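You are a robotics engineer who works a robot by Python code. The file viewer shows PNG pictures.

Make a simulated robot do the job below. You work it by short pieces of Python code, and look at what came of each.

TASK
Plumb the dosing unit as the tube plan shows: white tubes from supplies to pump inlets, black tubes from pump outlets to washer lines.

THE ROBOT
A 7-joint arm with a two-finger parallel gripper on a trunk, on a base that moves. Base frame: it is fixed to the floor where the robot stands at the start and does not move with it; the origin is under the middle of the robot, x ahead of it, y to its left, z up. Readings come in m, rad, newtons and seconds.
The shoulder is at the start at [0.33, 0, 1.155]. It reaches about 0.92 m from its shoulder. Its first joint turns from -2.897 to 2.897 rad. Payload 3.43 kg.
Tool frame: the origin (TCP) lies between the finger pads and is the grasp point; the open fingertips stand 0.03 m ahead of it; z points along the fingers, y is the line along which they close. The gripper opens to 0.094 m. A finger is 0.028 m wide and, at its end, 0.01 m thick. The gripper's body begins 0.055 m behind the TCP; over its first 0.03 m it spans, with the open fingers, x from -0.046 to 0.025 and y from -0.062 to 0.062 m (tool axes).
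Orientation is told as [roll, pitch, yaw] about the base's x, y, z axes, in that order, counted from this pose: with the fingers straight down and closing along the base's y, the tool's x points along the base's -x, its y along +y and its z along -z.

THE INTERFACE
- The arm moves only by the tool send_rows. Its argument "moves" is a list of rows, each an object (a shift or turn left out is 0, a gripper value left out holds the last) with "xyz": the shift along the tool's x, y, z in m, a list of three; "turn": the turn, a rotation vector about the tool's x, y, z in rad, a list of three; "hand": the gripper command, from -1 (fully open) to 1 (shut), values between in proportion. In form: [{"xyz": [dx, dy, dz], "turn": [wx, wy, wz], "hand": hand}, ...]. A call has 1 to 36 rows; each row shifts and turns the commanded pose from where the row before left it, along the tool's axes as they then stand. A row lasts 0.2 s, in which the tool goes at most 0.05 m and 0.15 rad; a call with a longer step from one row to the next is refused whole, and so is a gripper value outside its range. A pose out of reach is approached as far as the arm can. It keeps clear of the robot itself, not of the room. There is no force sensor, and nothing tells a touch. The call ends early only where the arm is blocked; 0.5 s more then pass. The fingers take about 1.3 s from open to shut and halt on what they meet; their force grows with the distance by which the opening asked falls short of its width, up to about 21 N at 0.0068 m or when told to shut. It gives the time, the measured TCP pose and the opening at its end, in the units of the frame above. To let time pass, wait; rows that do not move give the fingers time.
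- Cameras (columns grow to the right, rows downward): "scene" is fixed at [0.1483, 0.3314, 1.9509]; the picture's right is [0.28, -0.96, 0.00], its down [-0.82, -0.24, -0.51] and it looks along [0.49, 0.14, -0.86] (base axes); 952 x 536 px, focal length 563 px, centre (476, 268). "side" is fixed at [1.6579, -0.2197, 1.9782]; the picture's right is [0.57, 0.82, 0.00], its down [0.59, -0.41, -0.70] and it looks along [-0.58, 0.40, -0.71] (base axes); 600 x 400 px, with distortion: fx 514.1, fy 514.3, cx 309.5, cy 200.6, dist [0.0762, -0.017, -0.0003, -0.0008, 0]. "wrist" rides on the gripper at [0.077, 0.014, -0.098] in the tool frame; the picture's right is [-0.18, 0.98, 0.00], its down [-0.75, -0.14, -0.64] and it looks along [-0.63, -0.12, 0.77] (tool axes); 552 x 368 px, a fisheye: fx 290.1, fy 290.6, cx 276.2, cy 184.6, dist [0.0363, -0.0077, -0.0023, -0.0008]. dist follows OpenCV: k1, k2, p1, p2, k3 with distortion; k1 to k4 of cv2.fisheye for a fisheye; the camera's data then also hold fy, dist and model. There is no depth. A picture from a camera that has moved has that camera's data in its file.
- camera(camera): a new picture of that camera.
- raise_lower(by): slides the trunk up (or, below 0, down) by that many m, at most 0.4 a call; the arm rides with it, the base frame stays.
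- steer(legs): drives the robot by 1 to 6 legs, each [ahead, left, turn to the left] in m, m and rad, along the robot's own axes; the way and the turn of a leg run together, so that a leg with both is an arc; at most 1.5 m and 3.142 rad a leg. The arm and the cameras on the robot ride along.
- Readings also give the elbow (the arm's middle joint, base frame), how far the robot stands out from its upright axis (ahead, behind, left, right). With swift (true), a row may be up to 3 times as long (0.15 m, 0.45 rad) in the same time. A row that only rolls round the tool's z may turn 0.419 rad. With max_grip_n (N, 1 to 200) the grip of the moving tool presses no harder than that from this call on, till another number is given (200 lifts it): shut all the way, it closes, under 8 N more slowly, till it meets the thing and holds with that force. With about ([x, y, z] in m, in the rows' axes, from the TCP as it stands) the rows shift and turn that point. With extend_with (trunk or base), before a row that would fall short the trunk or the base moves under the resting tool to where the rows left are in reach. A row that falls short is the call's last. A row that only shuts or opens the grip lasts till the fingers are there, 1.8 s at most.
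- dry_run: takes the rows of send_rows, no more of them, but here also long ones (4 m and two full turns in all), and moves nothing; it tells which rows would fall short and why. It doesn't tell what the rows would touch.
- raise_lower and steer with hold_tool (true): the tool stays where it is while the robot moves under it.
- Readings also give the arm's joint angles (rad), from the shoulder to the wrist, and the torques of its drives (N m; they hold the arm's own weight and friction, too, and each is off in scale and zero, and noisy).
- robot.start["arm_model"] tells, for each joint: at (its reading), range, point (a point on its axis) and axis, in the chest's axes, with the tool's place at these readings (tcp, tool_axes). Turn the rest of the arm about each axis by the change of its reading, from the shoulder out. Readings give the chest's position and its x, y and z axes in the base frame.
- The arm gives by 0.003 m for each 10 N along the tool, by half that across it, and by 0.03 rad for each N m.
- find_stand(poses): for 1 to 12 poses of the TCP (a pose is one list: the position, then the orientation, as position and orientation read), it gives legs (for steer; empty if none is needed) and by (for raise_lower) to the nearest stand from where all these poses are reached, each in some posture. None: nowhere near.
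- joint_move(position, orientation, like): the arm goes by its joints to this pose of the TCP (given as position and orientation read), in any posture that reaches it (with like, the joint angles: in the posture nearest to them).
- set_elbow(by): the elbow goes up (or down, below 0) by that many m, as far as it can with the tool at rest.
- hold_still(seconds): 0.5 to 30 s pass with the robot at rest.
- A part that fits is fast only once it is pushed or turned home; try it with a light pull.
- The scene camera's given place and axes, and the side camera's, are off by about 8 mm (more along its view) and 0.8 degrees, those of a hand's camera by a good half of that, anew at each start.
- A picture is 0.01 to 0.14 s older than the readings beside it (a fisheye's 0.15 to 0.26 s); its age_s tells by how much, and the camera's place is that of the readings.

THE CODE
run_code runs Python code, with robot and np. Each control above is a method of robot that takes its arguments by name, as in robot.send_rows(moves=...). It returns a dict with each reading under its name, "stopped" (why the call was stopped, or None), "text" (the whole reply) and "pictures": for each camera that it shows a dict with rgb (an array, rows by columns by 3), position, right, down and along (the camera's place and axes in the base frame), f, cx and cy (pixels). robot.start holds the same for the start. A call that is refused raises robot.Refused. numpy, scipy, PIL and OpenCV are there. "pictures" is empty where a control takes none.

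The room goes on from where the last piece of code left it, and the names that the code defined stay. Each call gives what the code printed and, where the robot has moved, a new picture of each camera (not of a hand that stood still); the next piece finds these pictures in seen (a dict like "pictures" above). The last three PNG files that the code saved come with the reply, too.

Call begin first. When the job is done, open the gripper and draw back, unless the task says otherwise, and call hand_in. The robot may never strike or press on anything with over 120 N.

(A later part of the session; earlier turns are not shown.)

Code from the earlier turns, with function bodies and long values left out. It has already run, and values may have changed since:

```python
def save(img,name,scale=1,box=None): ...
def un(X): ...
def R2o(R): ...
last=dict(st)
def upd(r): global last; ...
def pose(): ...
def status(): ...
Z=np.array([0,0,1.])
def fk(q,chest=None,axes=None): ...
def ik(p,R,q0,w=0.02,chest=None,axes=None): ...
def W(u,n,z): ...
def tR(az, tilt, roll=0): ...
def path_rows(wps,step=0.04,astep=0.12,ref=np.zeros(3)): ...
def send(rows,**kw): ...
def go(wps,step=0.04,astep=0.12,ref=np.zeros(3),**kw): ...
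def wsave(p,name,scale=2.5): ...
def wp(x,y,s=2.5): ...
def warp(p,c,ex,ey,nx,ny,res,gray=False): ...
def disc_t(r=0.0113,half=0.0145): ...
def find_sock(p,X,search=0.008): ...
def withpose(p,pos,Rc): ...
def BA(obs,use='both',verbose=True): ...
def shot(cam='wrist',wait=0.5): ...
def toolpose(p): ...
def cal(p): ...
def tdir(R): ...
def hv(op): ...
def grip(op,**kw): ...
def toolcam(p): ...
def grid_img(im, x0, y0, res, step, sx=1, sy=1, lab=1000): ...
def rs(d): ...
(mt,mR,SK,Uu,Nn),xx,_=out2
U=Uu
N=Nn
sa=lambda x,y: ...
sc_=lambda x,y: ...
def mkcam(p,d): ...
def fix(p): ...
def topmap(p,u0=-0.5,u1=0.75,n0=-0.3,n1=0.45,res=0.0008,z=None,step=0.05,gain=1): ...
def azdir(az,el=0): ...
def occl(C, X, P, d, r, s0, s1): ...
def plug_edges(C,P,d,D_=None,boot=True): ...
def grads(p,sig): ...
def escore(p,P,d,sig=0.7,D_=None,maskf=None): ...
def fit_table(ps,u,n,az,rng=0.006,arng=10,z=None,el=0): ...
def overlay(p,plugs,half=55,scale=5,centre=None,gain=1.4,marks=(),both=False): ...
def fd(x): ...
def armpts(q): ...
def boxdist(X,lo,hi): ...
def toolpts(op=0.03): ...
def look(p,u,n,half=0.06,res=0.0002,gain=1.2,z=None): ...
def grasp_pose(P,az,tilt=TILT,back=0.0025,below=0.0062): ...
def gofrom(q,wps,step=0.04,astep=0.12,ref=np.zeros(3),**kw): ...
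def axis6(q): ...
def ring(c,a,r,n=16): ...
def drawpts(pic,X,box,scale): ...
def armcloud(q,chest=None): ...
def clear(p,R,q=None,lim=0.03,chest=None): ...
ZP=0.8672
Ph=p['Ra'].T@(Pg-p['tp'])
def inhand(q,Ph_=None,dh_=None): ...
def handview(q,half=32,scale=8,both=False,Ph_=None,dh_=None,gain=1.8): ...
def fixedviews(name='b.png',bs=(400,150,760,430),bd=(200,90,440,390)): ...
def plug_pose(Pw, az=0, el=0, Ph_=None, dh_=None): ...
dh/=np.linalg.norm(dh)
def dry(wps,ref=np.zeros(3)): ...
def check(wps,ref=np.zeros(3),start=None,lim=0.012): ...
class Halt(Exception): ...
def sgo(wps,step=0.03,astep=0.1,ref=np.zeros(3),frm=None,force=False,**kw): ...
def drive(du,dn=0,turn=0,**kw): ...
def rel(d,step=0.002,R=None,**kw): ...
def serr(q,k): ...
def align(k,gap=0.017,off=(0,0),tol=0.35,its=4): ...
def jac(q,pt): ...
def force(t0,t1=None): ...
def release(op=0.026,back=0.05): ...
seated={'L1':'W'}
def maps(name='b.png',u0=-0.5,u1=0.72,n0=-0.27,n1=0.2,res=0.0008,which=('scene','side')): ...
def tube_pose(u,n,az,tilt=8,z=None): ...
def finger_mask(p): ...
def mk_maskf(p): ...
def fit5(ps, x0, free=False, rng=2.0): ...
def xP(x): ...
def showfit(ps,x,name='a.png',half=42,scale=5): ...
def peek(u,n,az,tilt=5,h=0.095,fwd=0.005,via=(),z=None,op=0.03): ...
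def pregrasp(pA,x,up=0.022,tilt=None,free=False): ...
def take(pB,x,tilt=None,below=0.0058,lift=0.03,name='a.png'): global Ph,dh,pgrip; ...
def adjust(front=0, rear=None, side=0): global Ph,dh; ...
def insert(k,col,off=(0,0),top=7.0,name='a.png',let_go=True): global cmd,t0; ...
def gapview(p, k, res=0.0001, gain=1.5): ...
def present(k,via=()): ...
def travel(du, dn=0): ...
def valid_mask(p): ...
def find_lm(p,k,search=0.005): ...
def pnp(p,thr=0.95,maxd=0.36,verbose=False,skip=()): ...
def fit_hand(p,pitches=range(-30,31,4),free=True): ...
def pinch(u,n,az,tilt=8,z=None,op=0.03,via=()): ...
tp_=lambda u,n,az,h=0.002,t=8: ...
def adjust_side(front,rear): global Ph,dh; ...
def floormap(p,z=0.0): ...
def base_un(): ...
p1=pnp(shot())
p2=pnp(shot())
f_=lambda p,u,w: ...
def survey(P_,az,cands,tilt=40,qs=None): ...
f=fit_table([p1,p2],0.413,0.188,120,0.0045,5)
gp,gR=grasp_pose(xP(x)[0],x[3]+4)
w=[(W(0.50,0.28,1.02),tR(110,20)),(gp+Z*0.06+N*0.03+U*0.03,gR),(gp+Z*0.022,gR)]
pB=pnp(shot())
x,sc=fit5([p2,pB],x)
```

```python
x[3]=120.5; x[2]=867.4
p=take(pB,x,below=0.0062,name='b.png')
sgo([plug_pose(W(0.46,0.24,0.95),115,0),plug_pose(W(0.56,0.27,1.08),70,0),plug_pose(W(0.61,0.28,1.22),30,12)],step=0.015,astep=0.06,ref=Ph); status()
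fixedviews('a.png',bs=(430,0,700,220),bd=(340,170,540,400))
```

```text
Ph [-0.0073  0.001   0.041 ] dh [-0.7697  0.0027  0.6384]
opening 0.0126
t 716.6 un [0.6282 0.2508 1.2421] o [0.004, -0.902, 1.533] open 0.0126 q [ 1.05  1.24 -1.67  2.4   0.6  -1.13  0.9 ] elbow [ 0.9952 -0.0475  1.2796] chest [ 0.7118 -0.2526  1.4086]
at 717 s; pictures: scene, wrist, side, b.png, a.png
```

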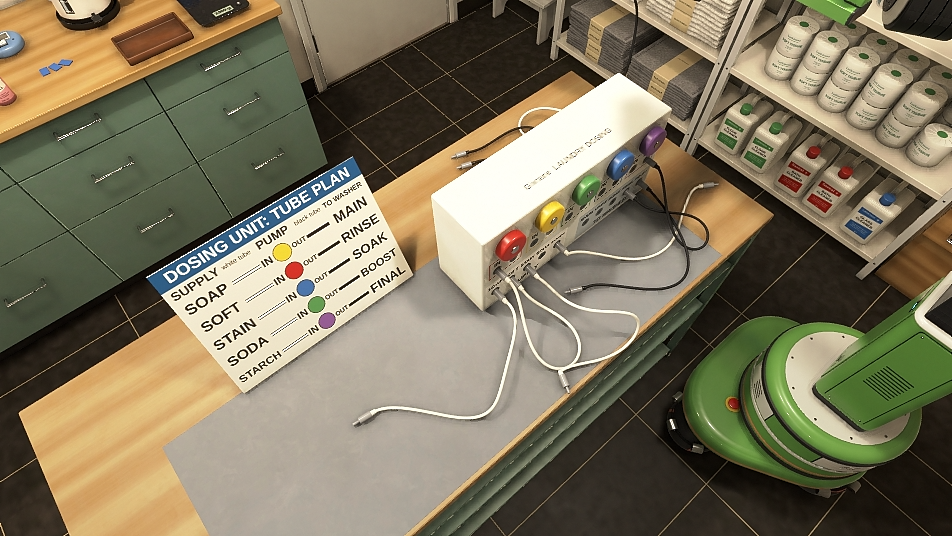

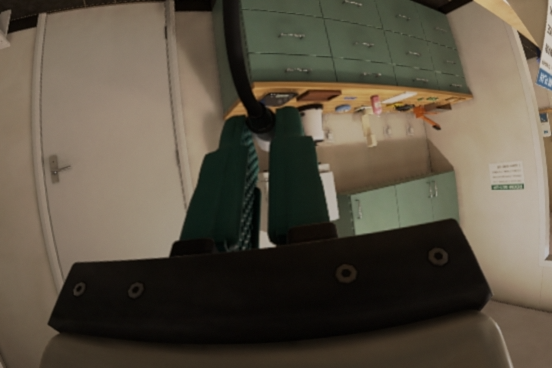

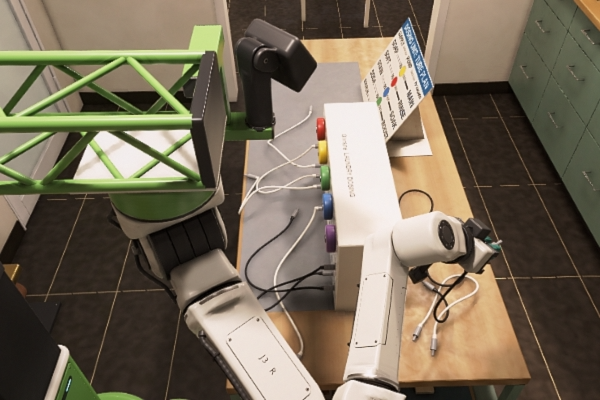

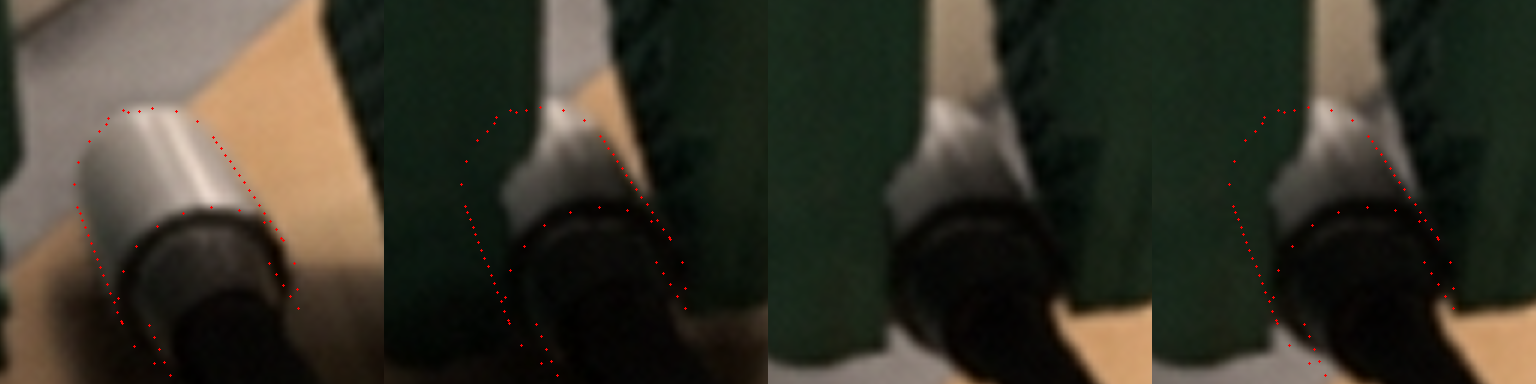

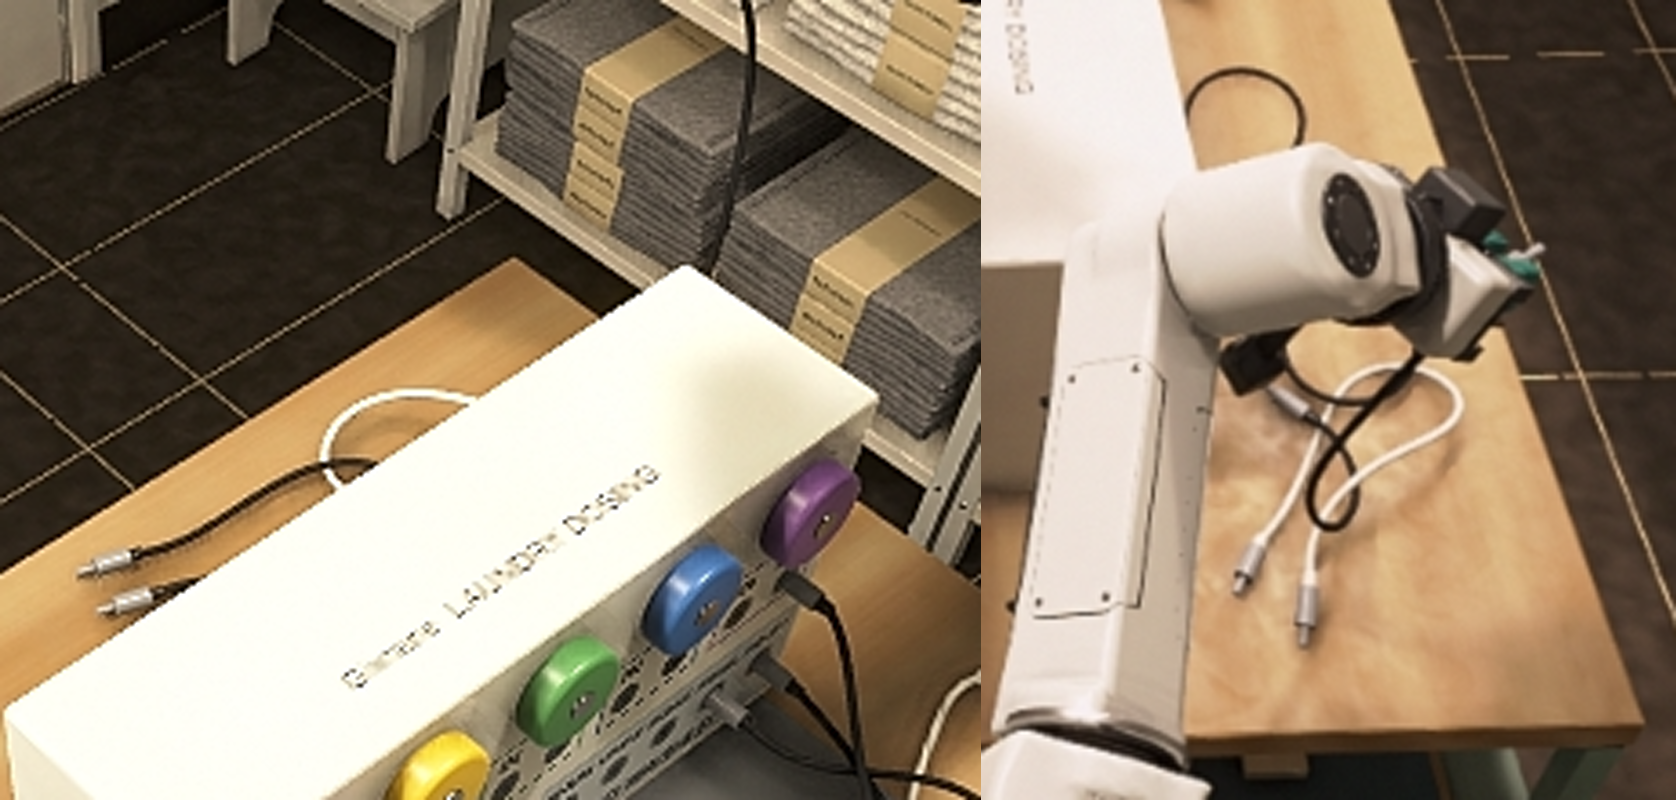

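```python
sgo([plug_pose(W(0.58,0.30,1.33),20,25),plug_pose(W(0.58,0.30,1.45),10,38)],step=0.008,astep=0.03,ref=Ph); upd(robot.hold_still(seconds=2)); status()
fixedviews('a.png',bs=(430,0,700,220),bd=(340,170,540,400))
```

```text
t 725.9 un [0.5869 0.2577 1.4507] o [-0.015, -1.351, 1.201] open 0.0126 q [ 0.71  1.38 -1.37  2.43  0.25 -1.58  1.28] elbow [0.9235 0.0455 1.3438] chest [ 0.7118 -0.2526  1.4085]
at 726 s; pictures: scene, wrist, side, a.png
```

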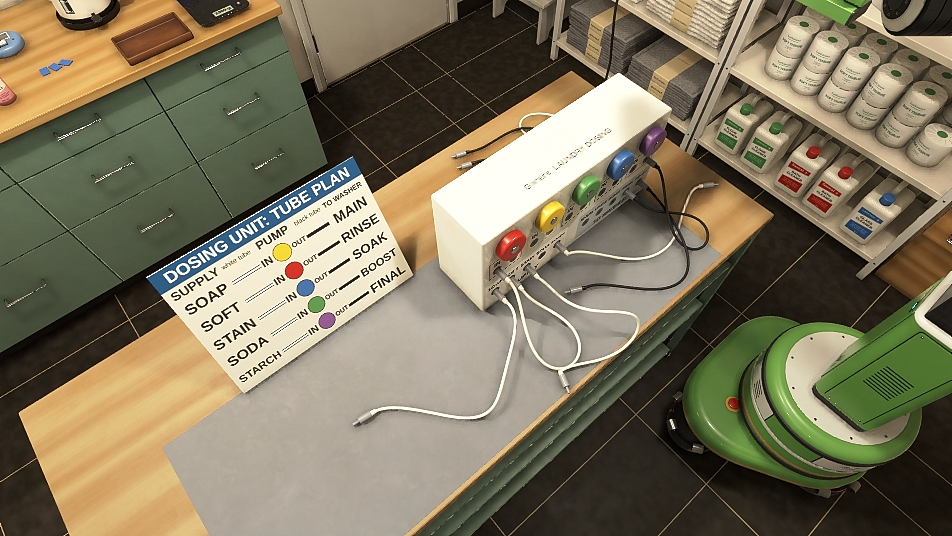

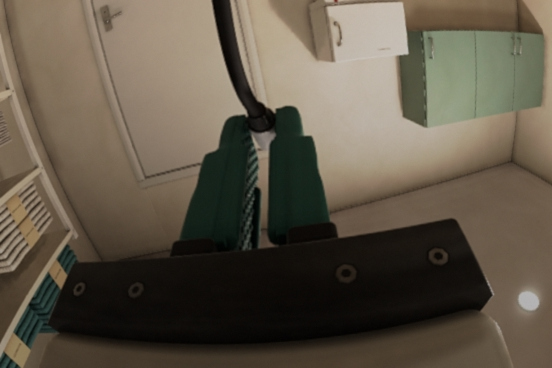

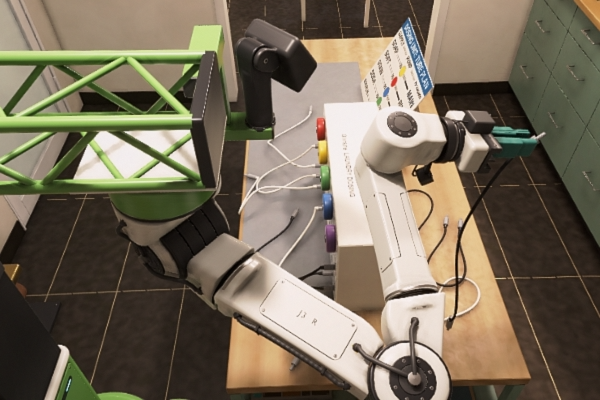

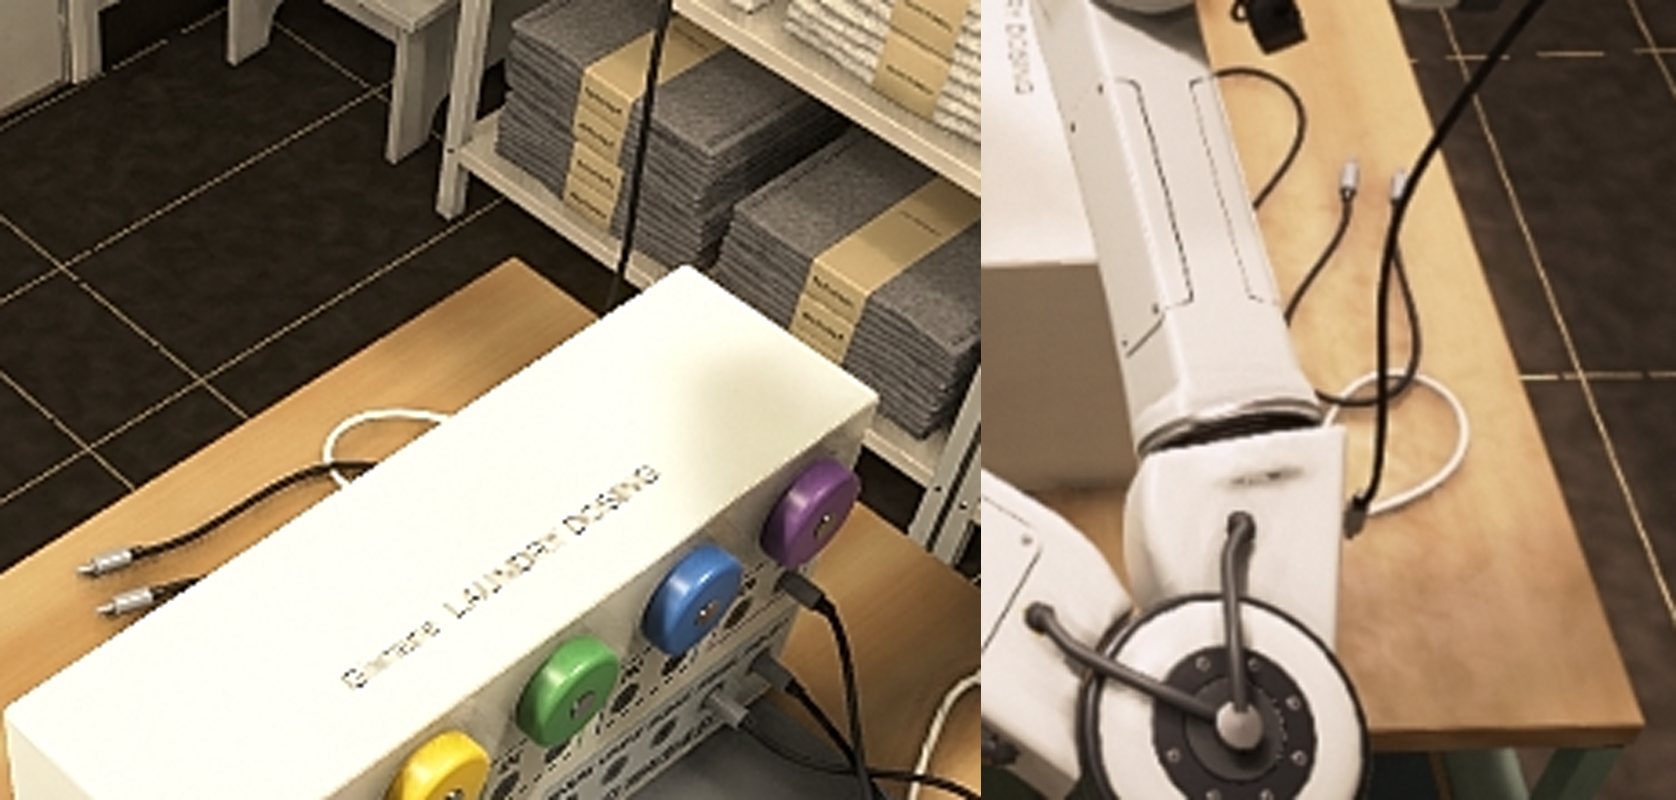

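```python
def goto_base(u,n,h,hold=False):
    b=last['robot x, y, heading']; d=W(u,n,0)[:2]-np.array(b[:2]); th=np.radians(h)-b[2]; a=b[2]+th/2
    v=np.array([[np.cos(a),np.sin(a)],[-np.sin(a),np.cos(a)]])@d/np.sinc(th/2/np.pi)
    r=upd(robot.steer(legs=[[float(v[0]),float(v[1]),float(th)]],**({'hold_tool':True} if hold else {}))); e=base_un()-[u,n,h]
    if r.get('stopped') or np.hypot(*e[:2])>0.03 or abs(e[2])>3: print(r['text'][:400]); status(); raise Halt(f'base off {e}')
sgo([plug_pose(W(0.62,0.27,1.47),0,38)],step=0.008,astep=0.03,ref=Ph)
goto_base(0.58,-0.655,42,True); goto_base(0.38,-0.70,18,True); goto_base(0.15,-0.71,0,True); status(); print(base_un())
```

```text
t 746.0 un [0.6223 0.2299 1.471 ] o [0.012, -1.36, 0.986] open 0.0126 q [-0.07  1.56 -1.39  1.45  0.6  -0.65  0.95] elbow [ 0.7042 -0.2827  1.4059] chest [ 0.427  -0.532   1.4038]
[ 0.1474 -0.7056 -0.1146]
at 746 s; pictures: scene, wrist, side
```

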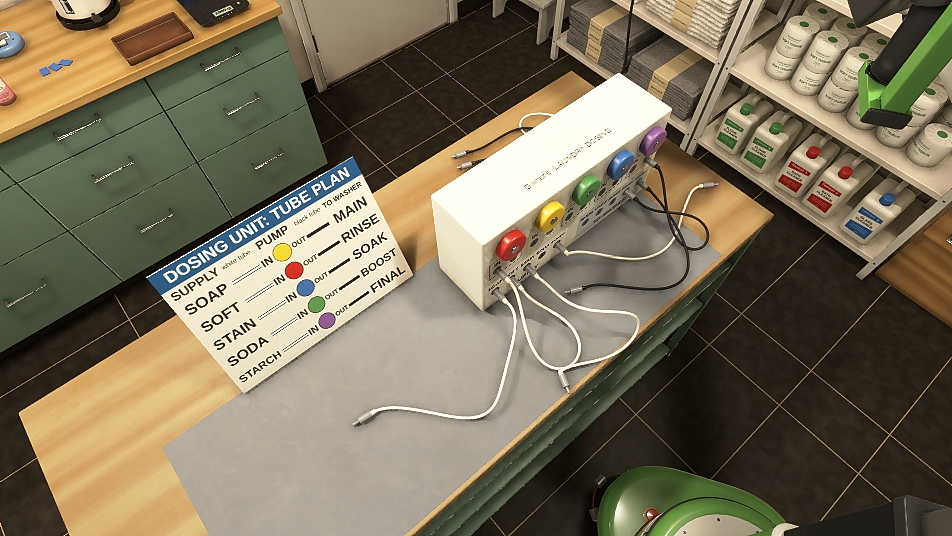

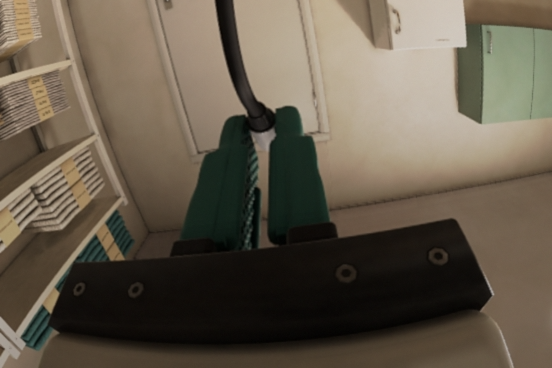

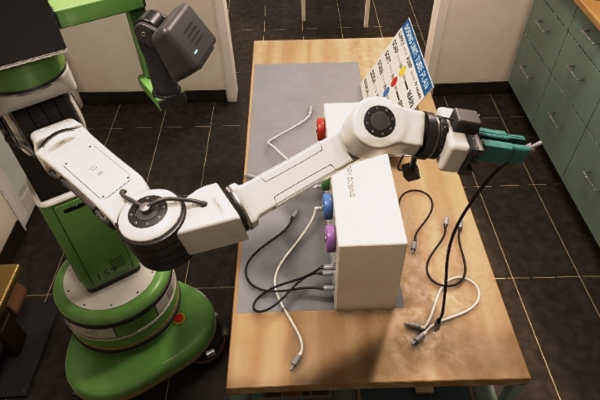

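```python
sgo([plug_pose(W(0.63,0.14,1.44),0,36)],step=0.008,astep=0.03,ref=Ph); upd(robot.hold_still(seconds=3))
sgo([plug_pose(W(0.63,0.11,1.37),0,32),plug_pose(W(0.63,-0.04,1.28),15,15),plug_pose(W(0.58,-0.13,1.17),45,0)],step=0.012,astep=0.05,ref=Ph)
drive(-0.12); fixedviews('b.png',bs=(560,100,800,300),bd=(230,200,430,390))
drive(-0.12,hold_tool=True)
p=present('L7',via=[plug_pose(W(0.37,-0.13,1.04),45,0),plug_pose(W(0.345,-0.09,0.96),10,0)])
```

```text
pnp 9 [-0.5 -0.2 -0.6 -0.7 -0.7 -0.3] rms 0.05
t 775.6 un [ 0.3469 -0.0546  0.944 ] o [0.001, -0.699, 1.01] open 0.0129 q [ 0.64  0.72 -2.02  1.89  0.26 -0.92  0.6 ] elbow [ 0.4223 -0.5171  1.1178] chest [ 0.1859 -0.5321  1.4095]
at 776 s; pictures: scene, wrist, side, b.png, a.png
```

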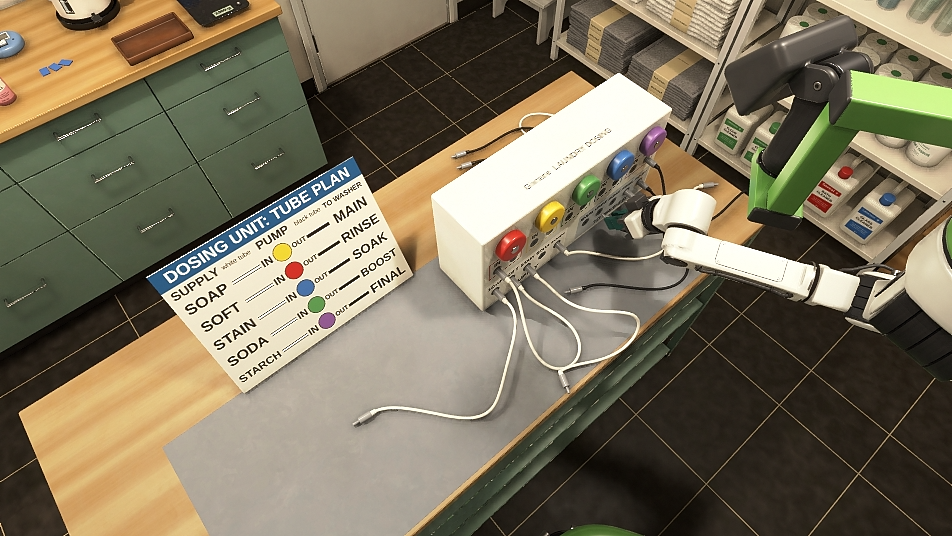

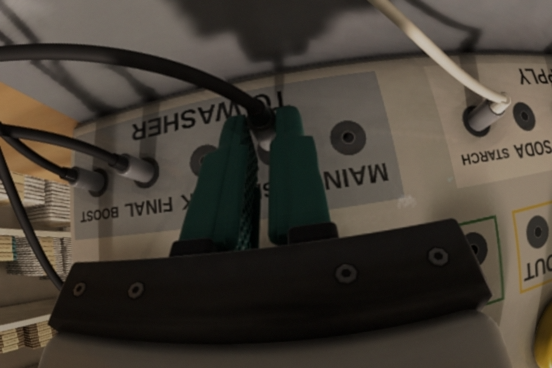

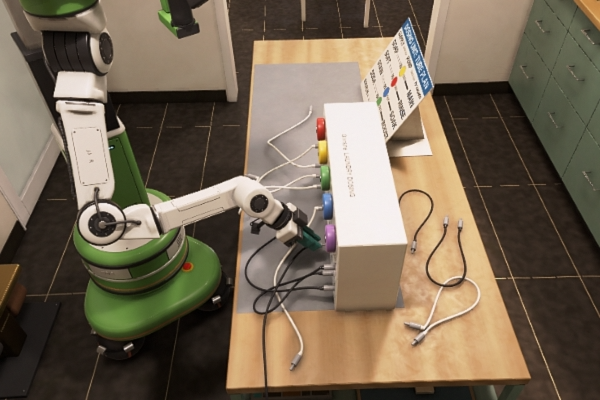

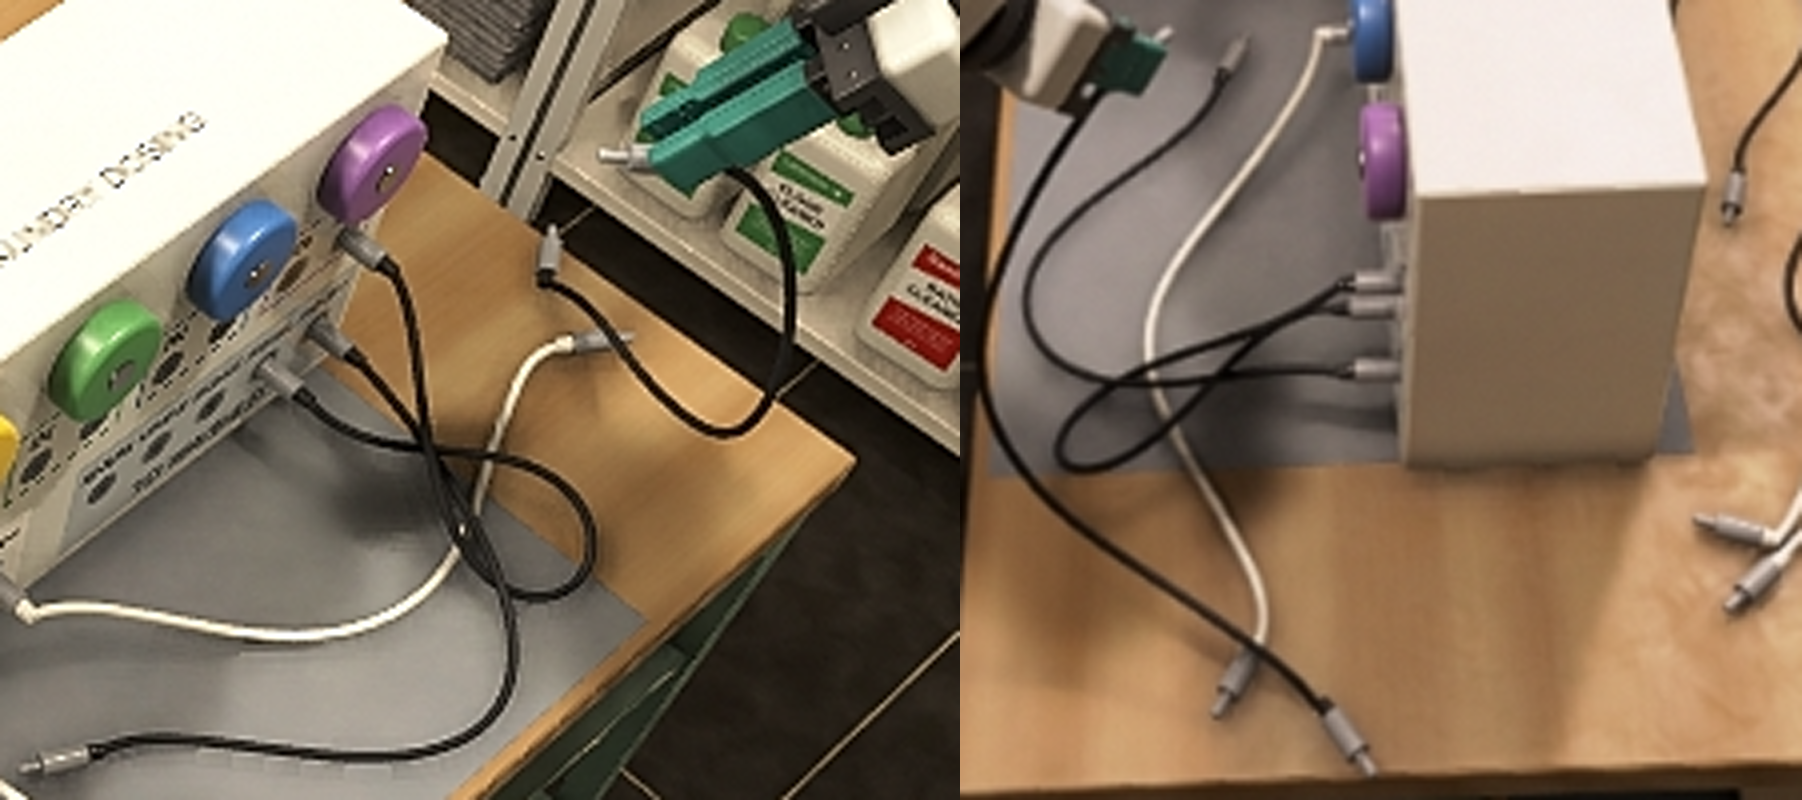

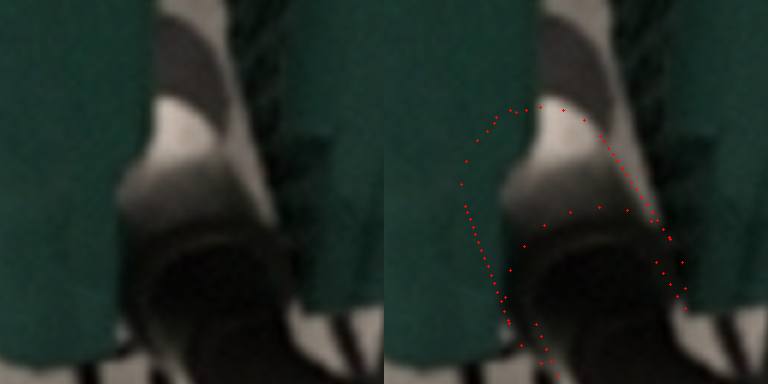

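```python
sgo([plug_pose(W(0.33,-0.08,0.96),10,0),plug_pose(W(0.24,-0.12,0.97),40,0)],step=0.012,astep=0.06,ref=Ph); fixedviews('a.png',bs=(560,130,800,330),bd=(210,200,410,400))
sgo([plug_pose(W(0.28,-0.14,0.97),0,0),plug_pose(W(0.345,-0.09,0.95),-10,0),plug_pose(SK['L7']-N*0.03)],step=0.012,astep=0.06,ref=Ph); fixedviews('b.png',bs=(560,130,800,330),bd=(210,200,410,400))
p=pnp(shot()); save(handview(p,both=True,gain=2.0,scale=6),'c.png')
```

```text
at 786 s; pictures: scene, wrist, side, a.png, b.png, c.png
```

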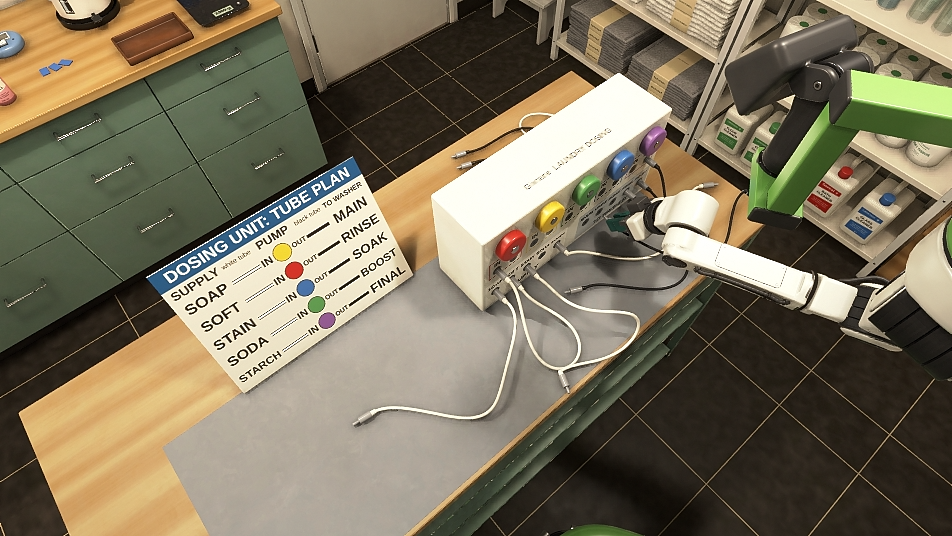

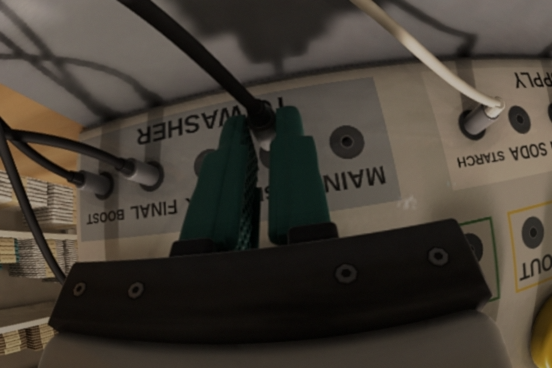

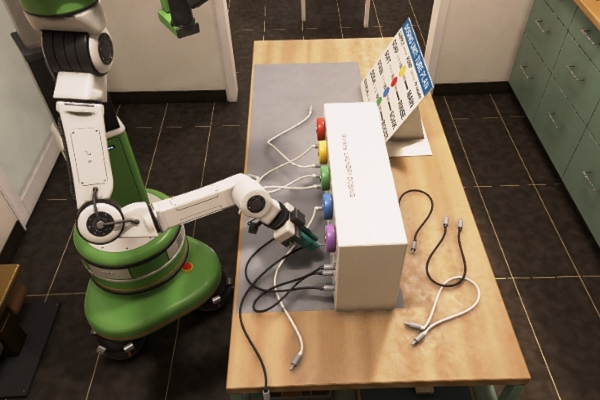

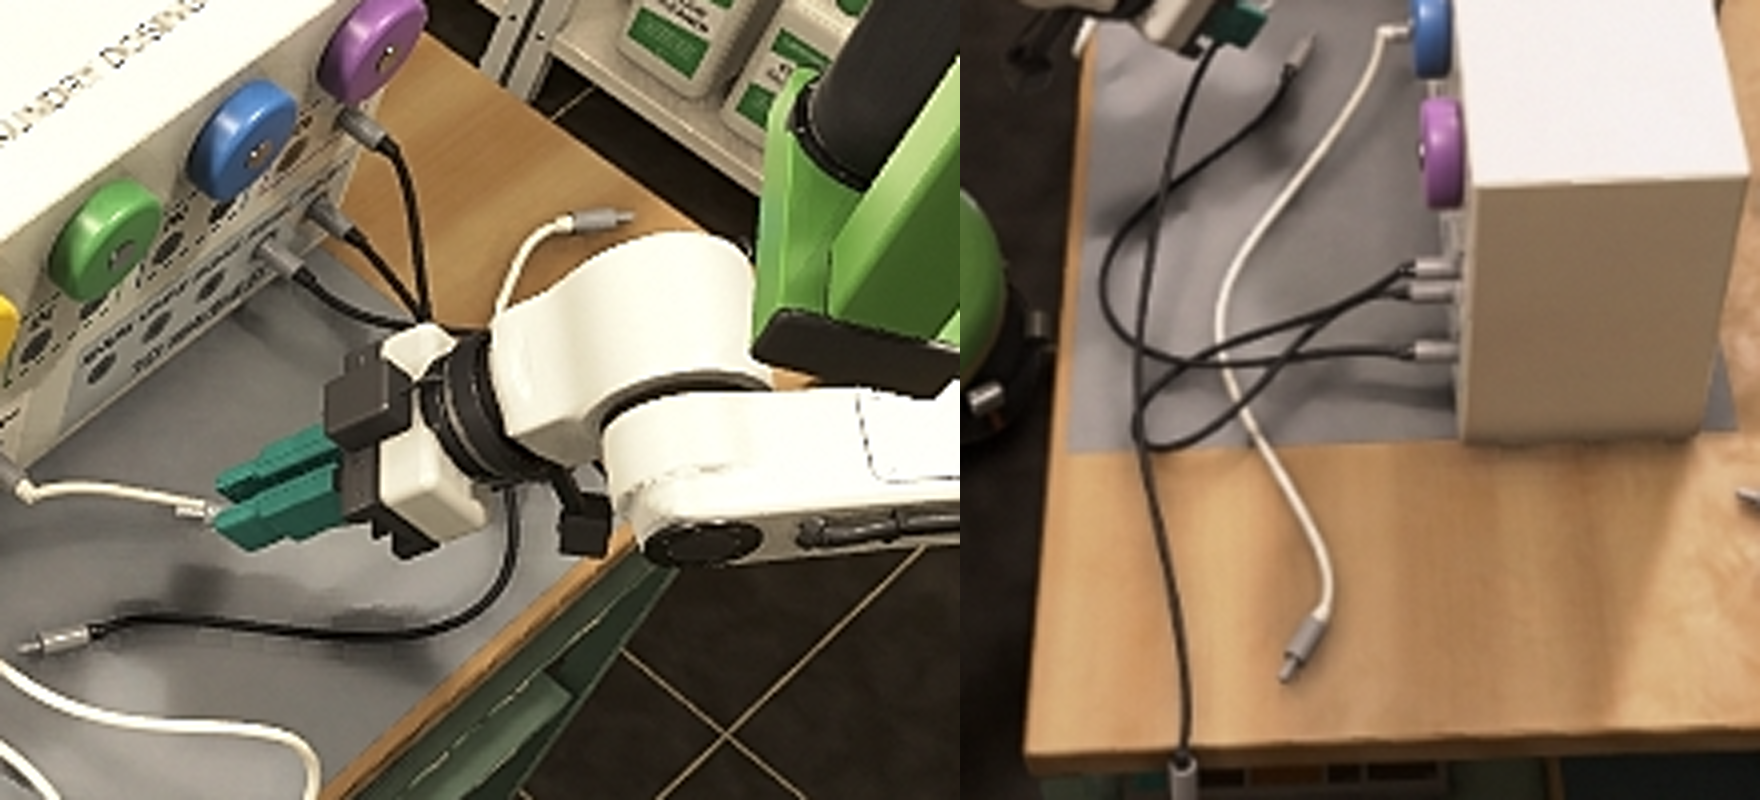

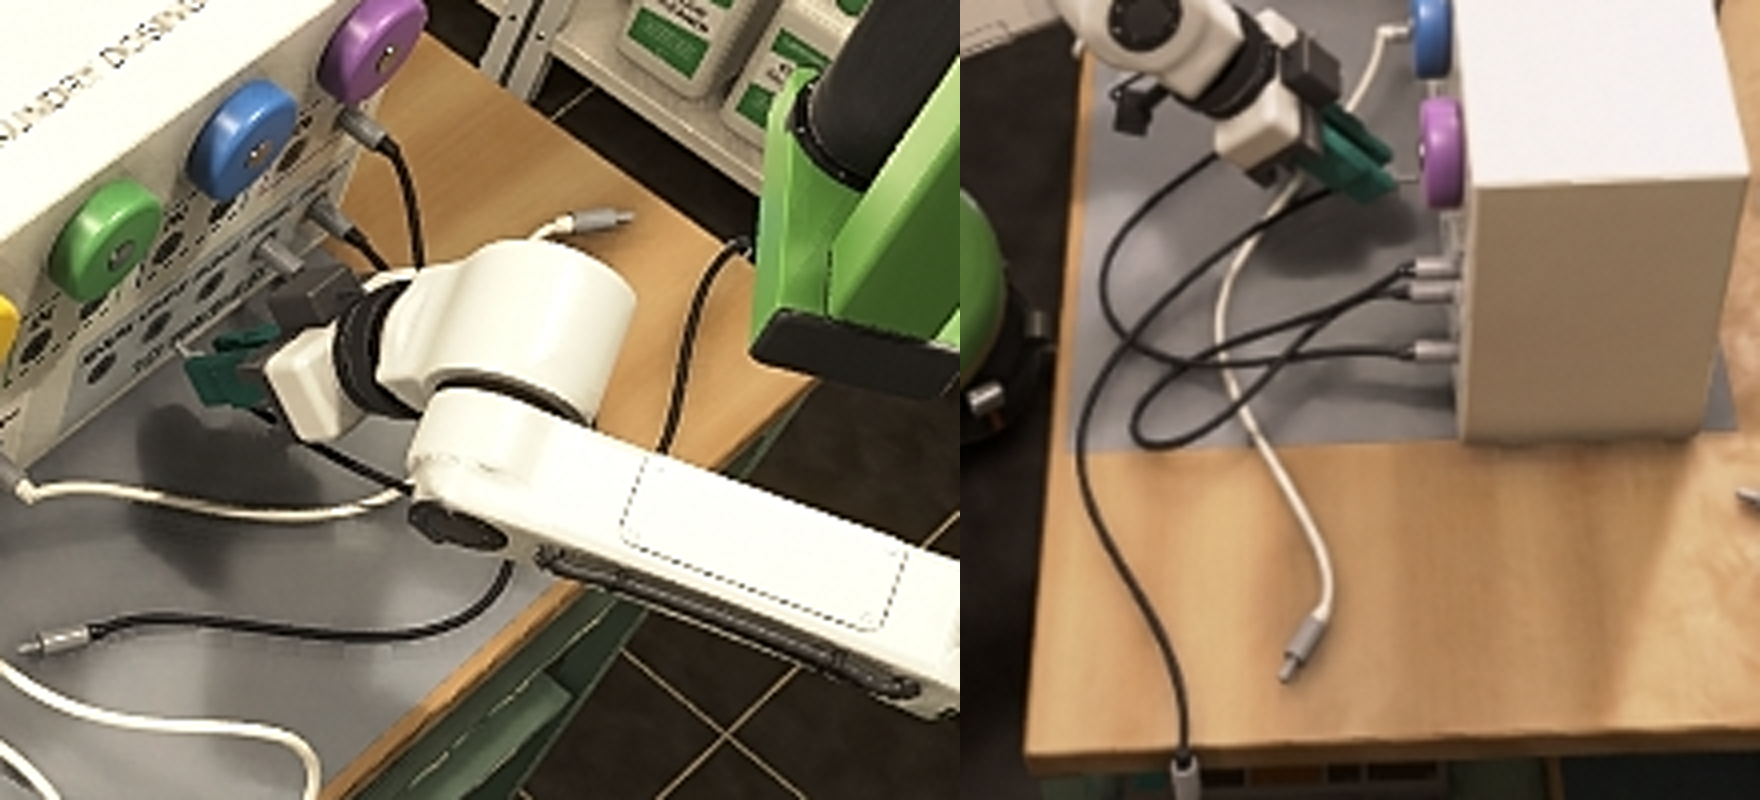

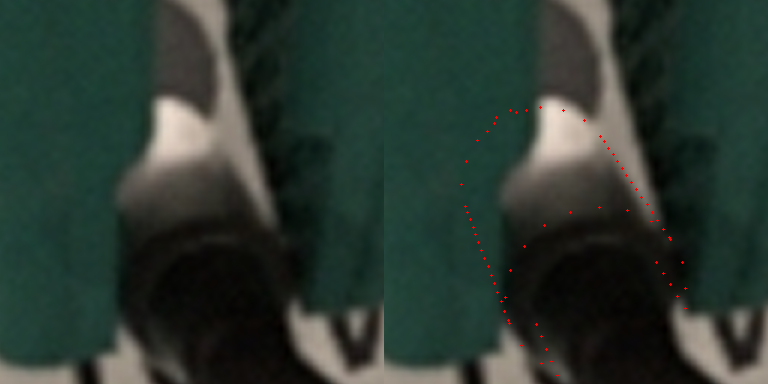

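```python
import inspect
status()
print(seated)
```

```text
t 786.3 un [ 0.3468 -0.0614  0.9432] o [0.002, -0.691, 1.004] open 0.0129 q [ 0.69  0.66 -2.01  1.91  0.27 -0.96  0.52] elbow [ 0.4045 -0.5247  1.109 ] chest [ 0.1858 -0.532   1.41  ]
{'L1': 'W', 'L5': 'W', 'L10': 'B', 'L9': 'B', 'U10': 'B', 'L2': 'W', 'U1': 'W', 'L3': 'W'}
at 786 s; pictures: none, as the robot has not moved
```

```python
print(Ph,dh)
p=pnp(shot(),verbose=True)
save(handview(p,both=True,gain=1.7,scale=6),'a.png')
s=shot('scene'); save(s['rgb'],'b.png')
s=shot('side'); save(s['rgb'],'c.png')
```

```text
[-0.0073  0.0007  0.041 ] [-0.7697  0.      0.6384]
pnp 10 [-0.3 -0.1  0.1 -0.5  1.   0. ] rms 0.06
at 788 s; pictures: scene, wrist, side, a.png, b.png, c.png
```

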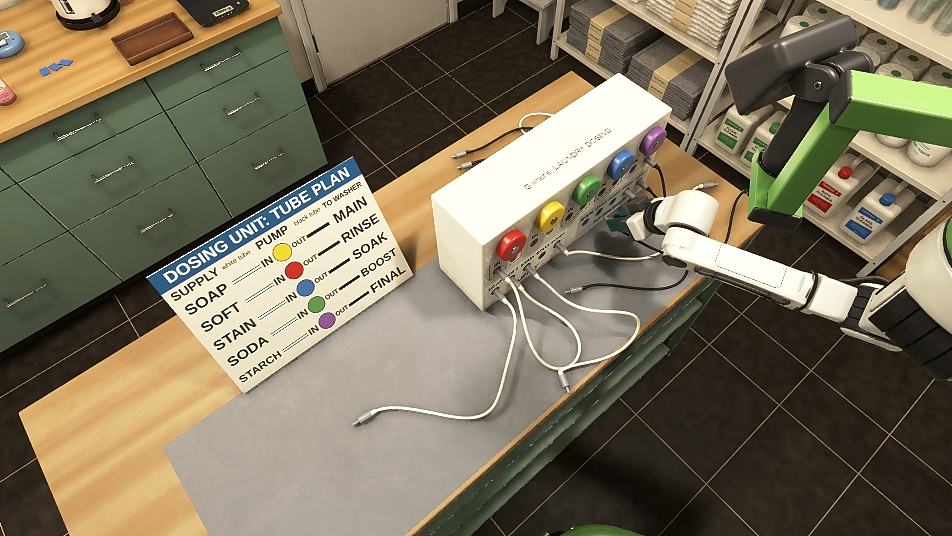

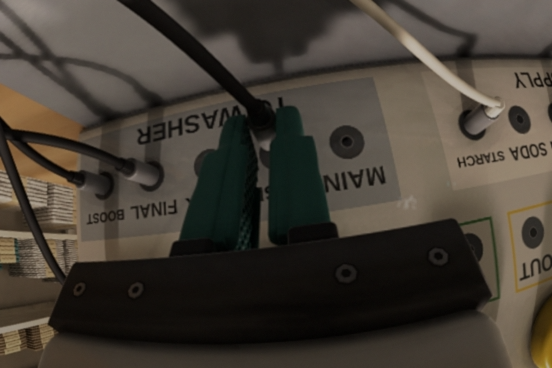

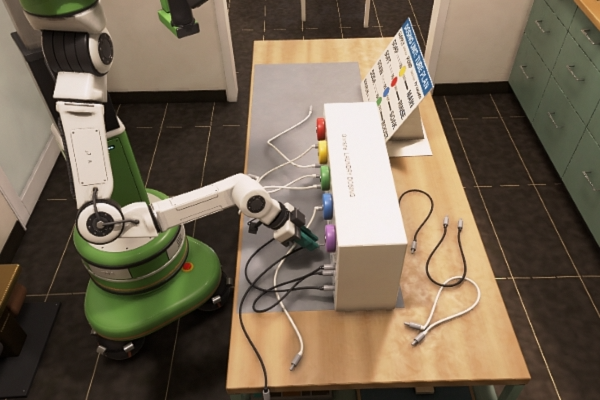

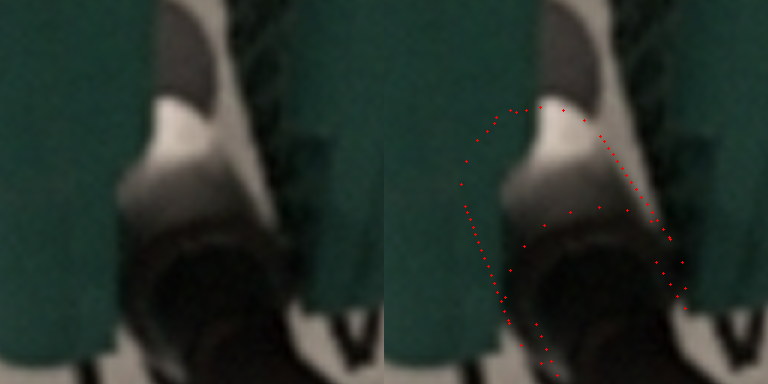

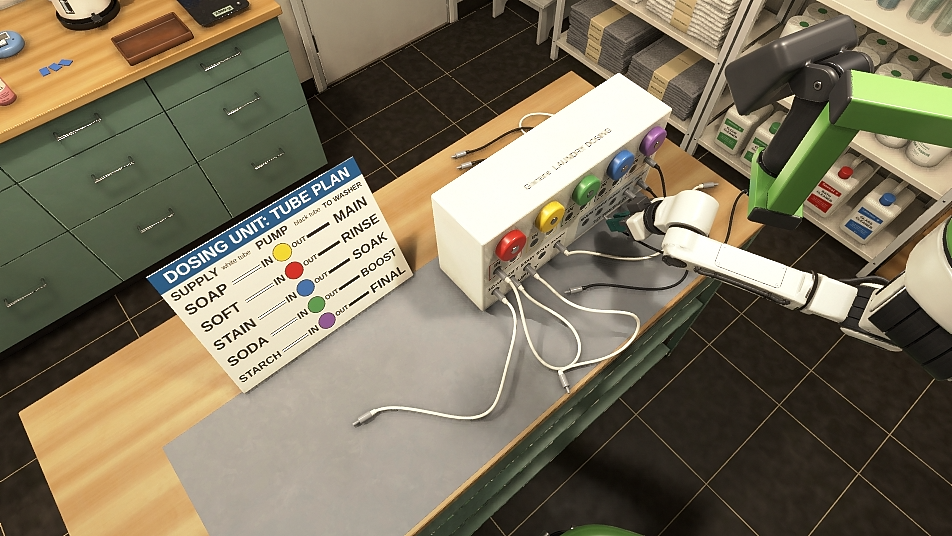

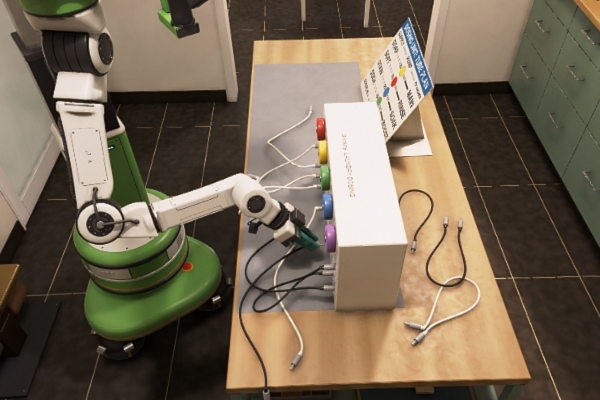

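```python
adjust(1.6,-2.5)
p=pnp(shot()); save(handview(p,both=True,gain=1.7,scale=6),'b.png')
try:
    insert('L7','B')
except Halt as e:
    print('HALT',e)
status()
```

```text
Ph [-0.0079  0.0007  0.0403] pitch change 3.6
 align L7 [ -1.14 -30.25   1.25] ang 3.5 n 10
 align L7 [ -0.07 -16.17   0.3 ] ang 0.24 n 7
 cmd -6.0 meas [ 0.4 -7.6 -0.8] 6 0.0129 F [0.2 5.7 0. ]
 cmd 1.0 meas [ 0.1 -5.4 -1.1] 6 0.0129 F [ 0.7 15.5 -1.2]
 cmd 5.0 meas [-0.  -1.1 -1.3] 7 0.0129 F [ 0.6 17.2 -1.2]
 cmd 7.0 meas [ 0.  -0.4 -1.4] 7 0.0129 F [ 0.8 21.5 -3.3]
 cmd -1.9 meas [-0.1 -0.4 -0.8] 6 0.0129 F [ 1.5 -1.6 -2.9]
 cmd -3.1 meas [-0.1 -0.5 -0.7] 6 0.0129 F [ 1.2 -5.3 -2. ]
SEATED L7 {'L1': 'W', 'L5': 'W', 'L10': 'B', 'L9': 'B', 'U10': 'B', 'L2': 'W', 'U1': 'W', 'L3': 'W', 'L7': 'B'}
t 802.8 un [ 0.3468 -0.0703  1.0233] o [0.0, -0.632, 1.015] open 0.0255 q [ 0.64  0.77 -1.9   2.12  0.41 -1.21  0.56] elbow [ 0.4342 -0.5168  1.1382] chest [ 0.1866 -0.5326  1.4093]
at 803 s; pictures: scene, wrist, side, b.png, a.png
```

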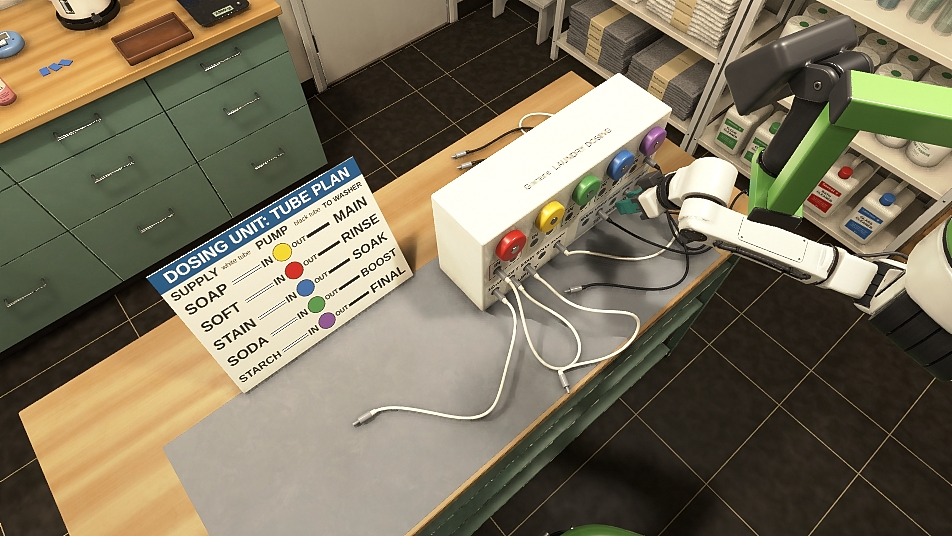

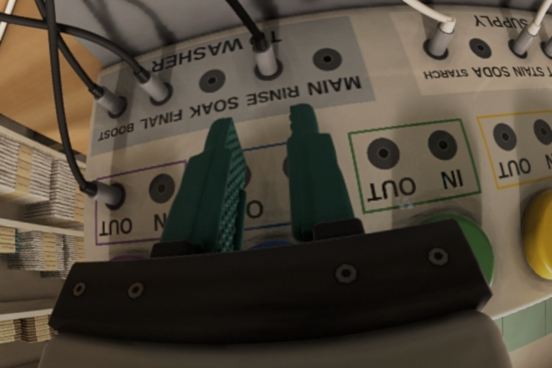

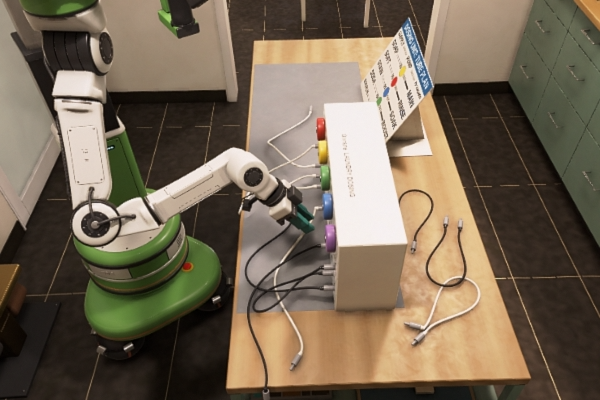

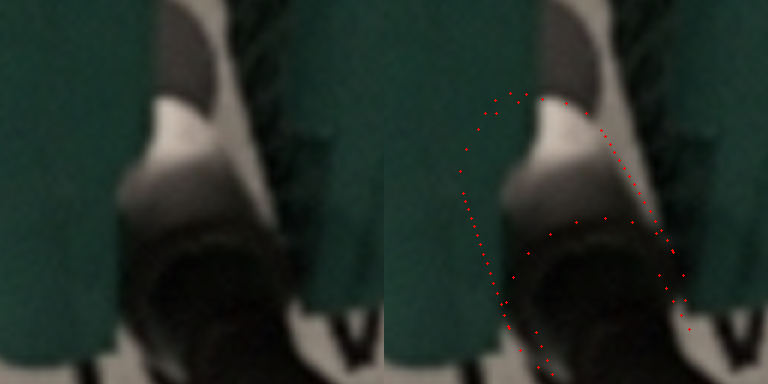

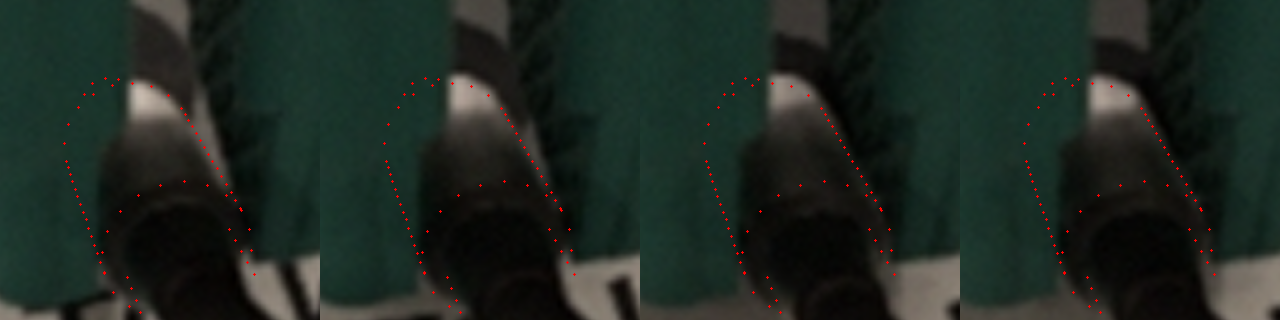

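```python
travel(0.22)
status()
maps('b.png',u0=-0.1,u1=0.8,n0=-0.3,n1=0.05,res=0.0007)
```

```text
t 806.3 un [ 0.605  -0.1396  1.0704] o [-0.001, -0.345, 1.007] open 0.0255 q [ 0.67  0.96 -1.78  2.29  0.78 -1.53  0.58] elbow [ 0.7094 -0.5283  1.1899] chest [ 0.4055 -0.5326  1.4105]
at 806 s; pictures: scene, wrist, side, b.png
```

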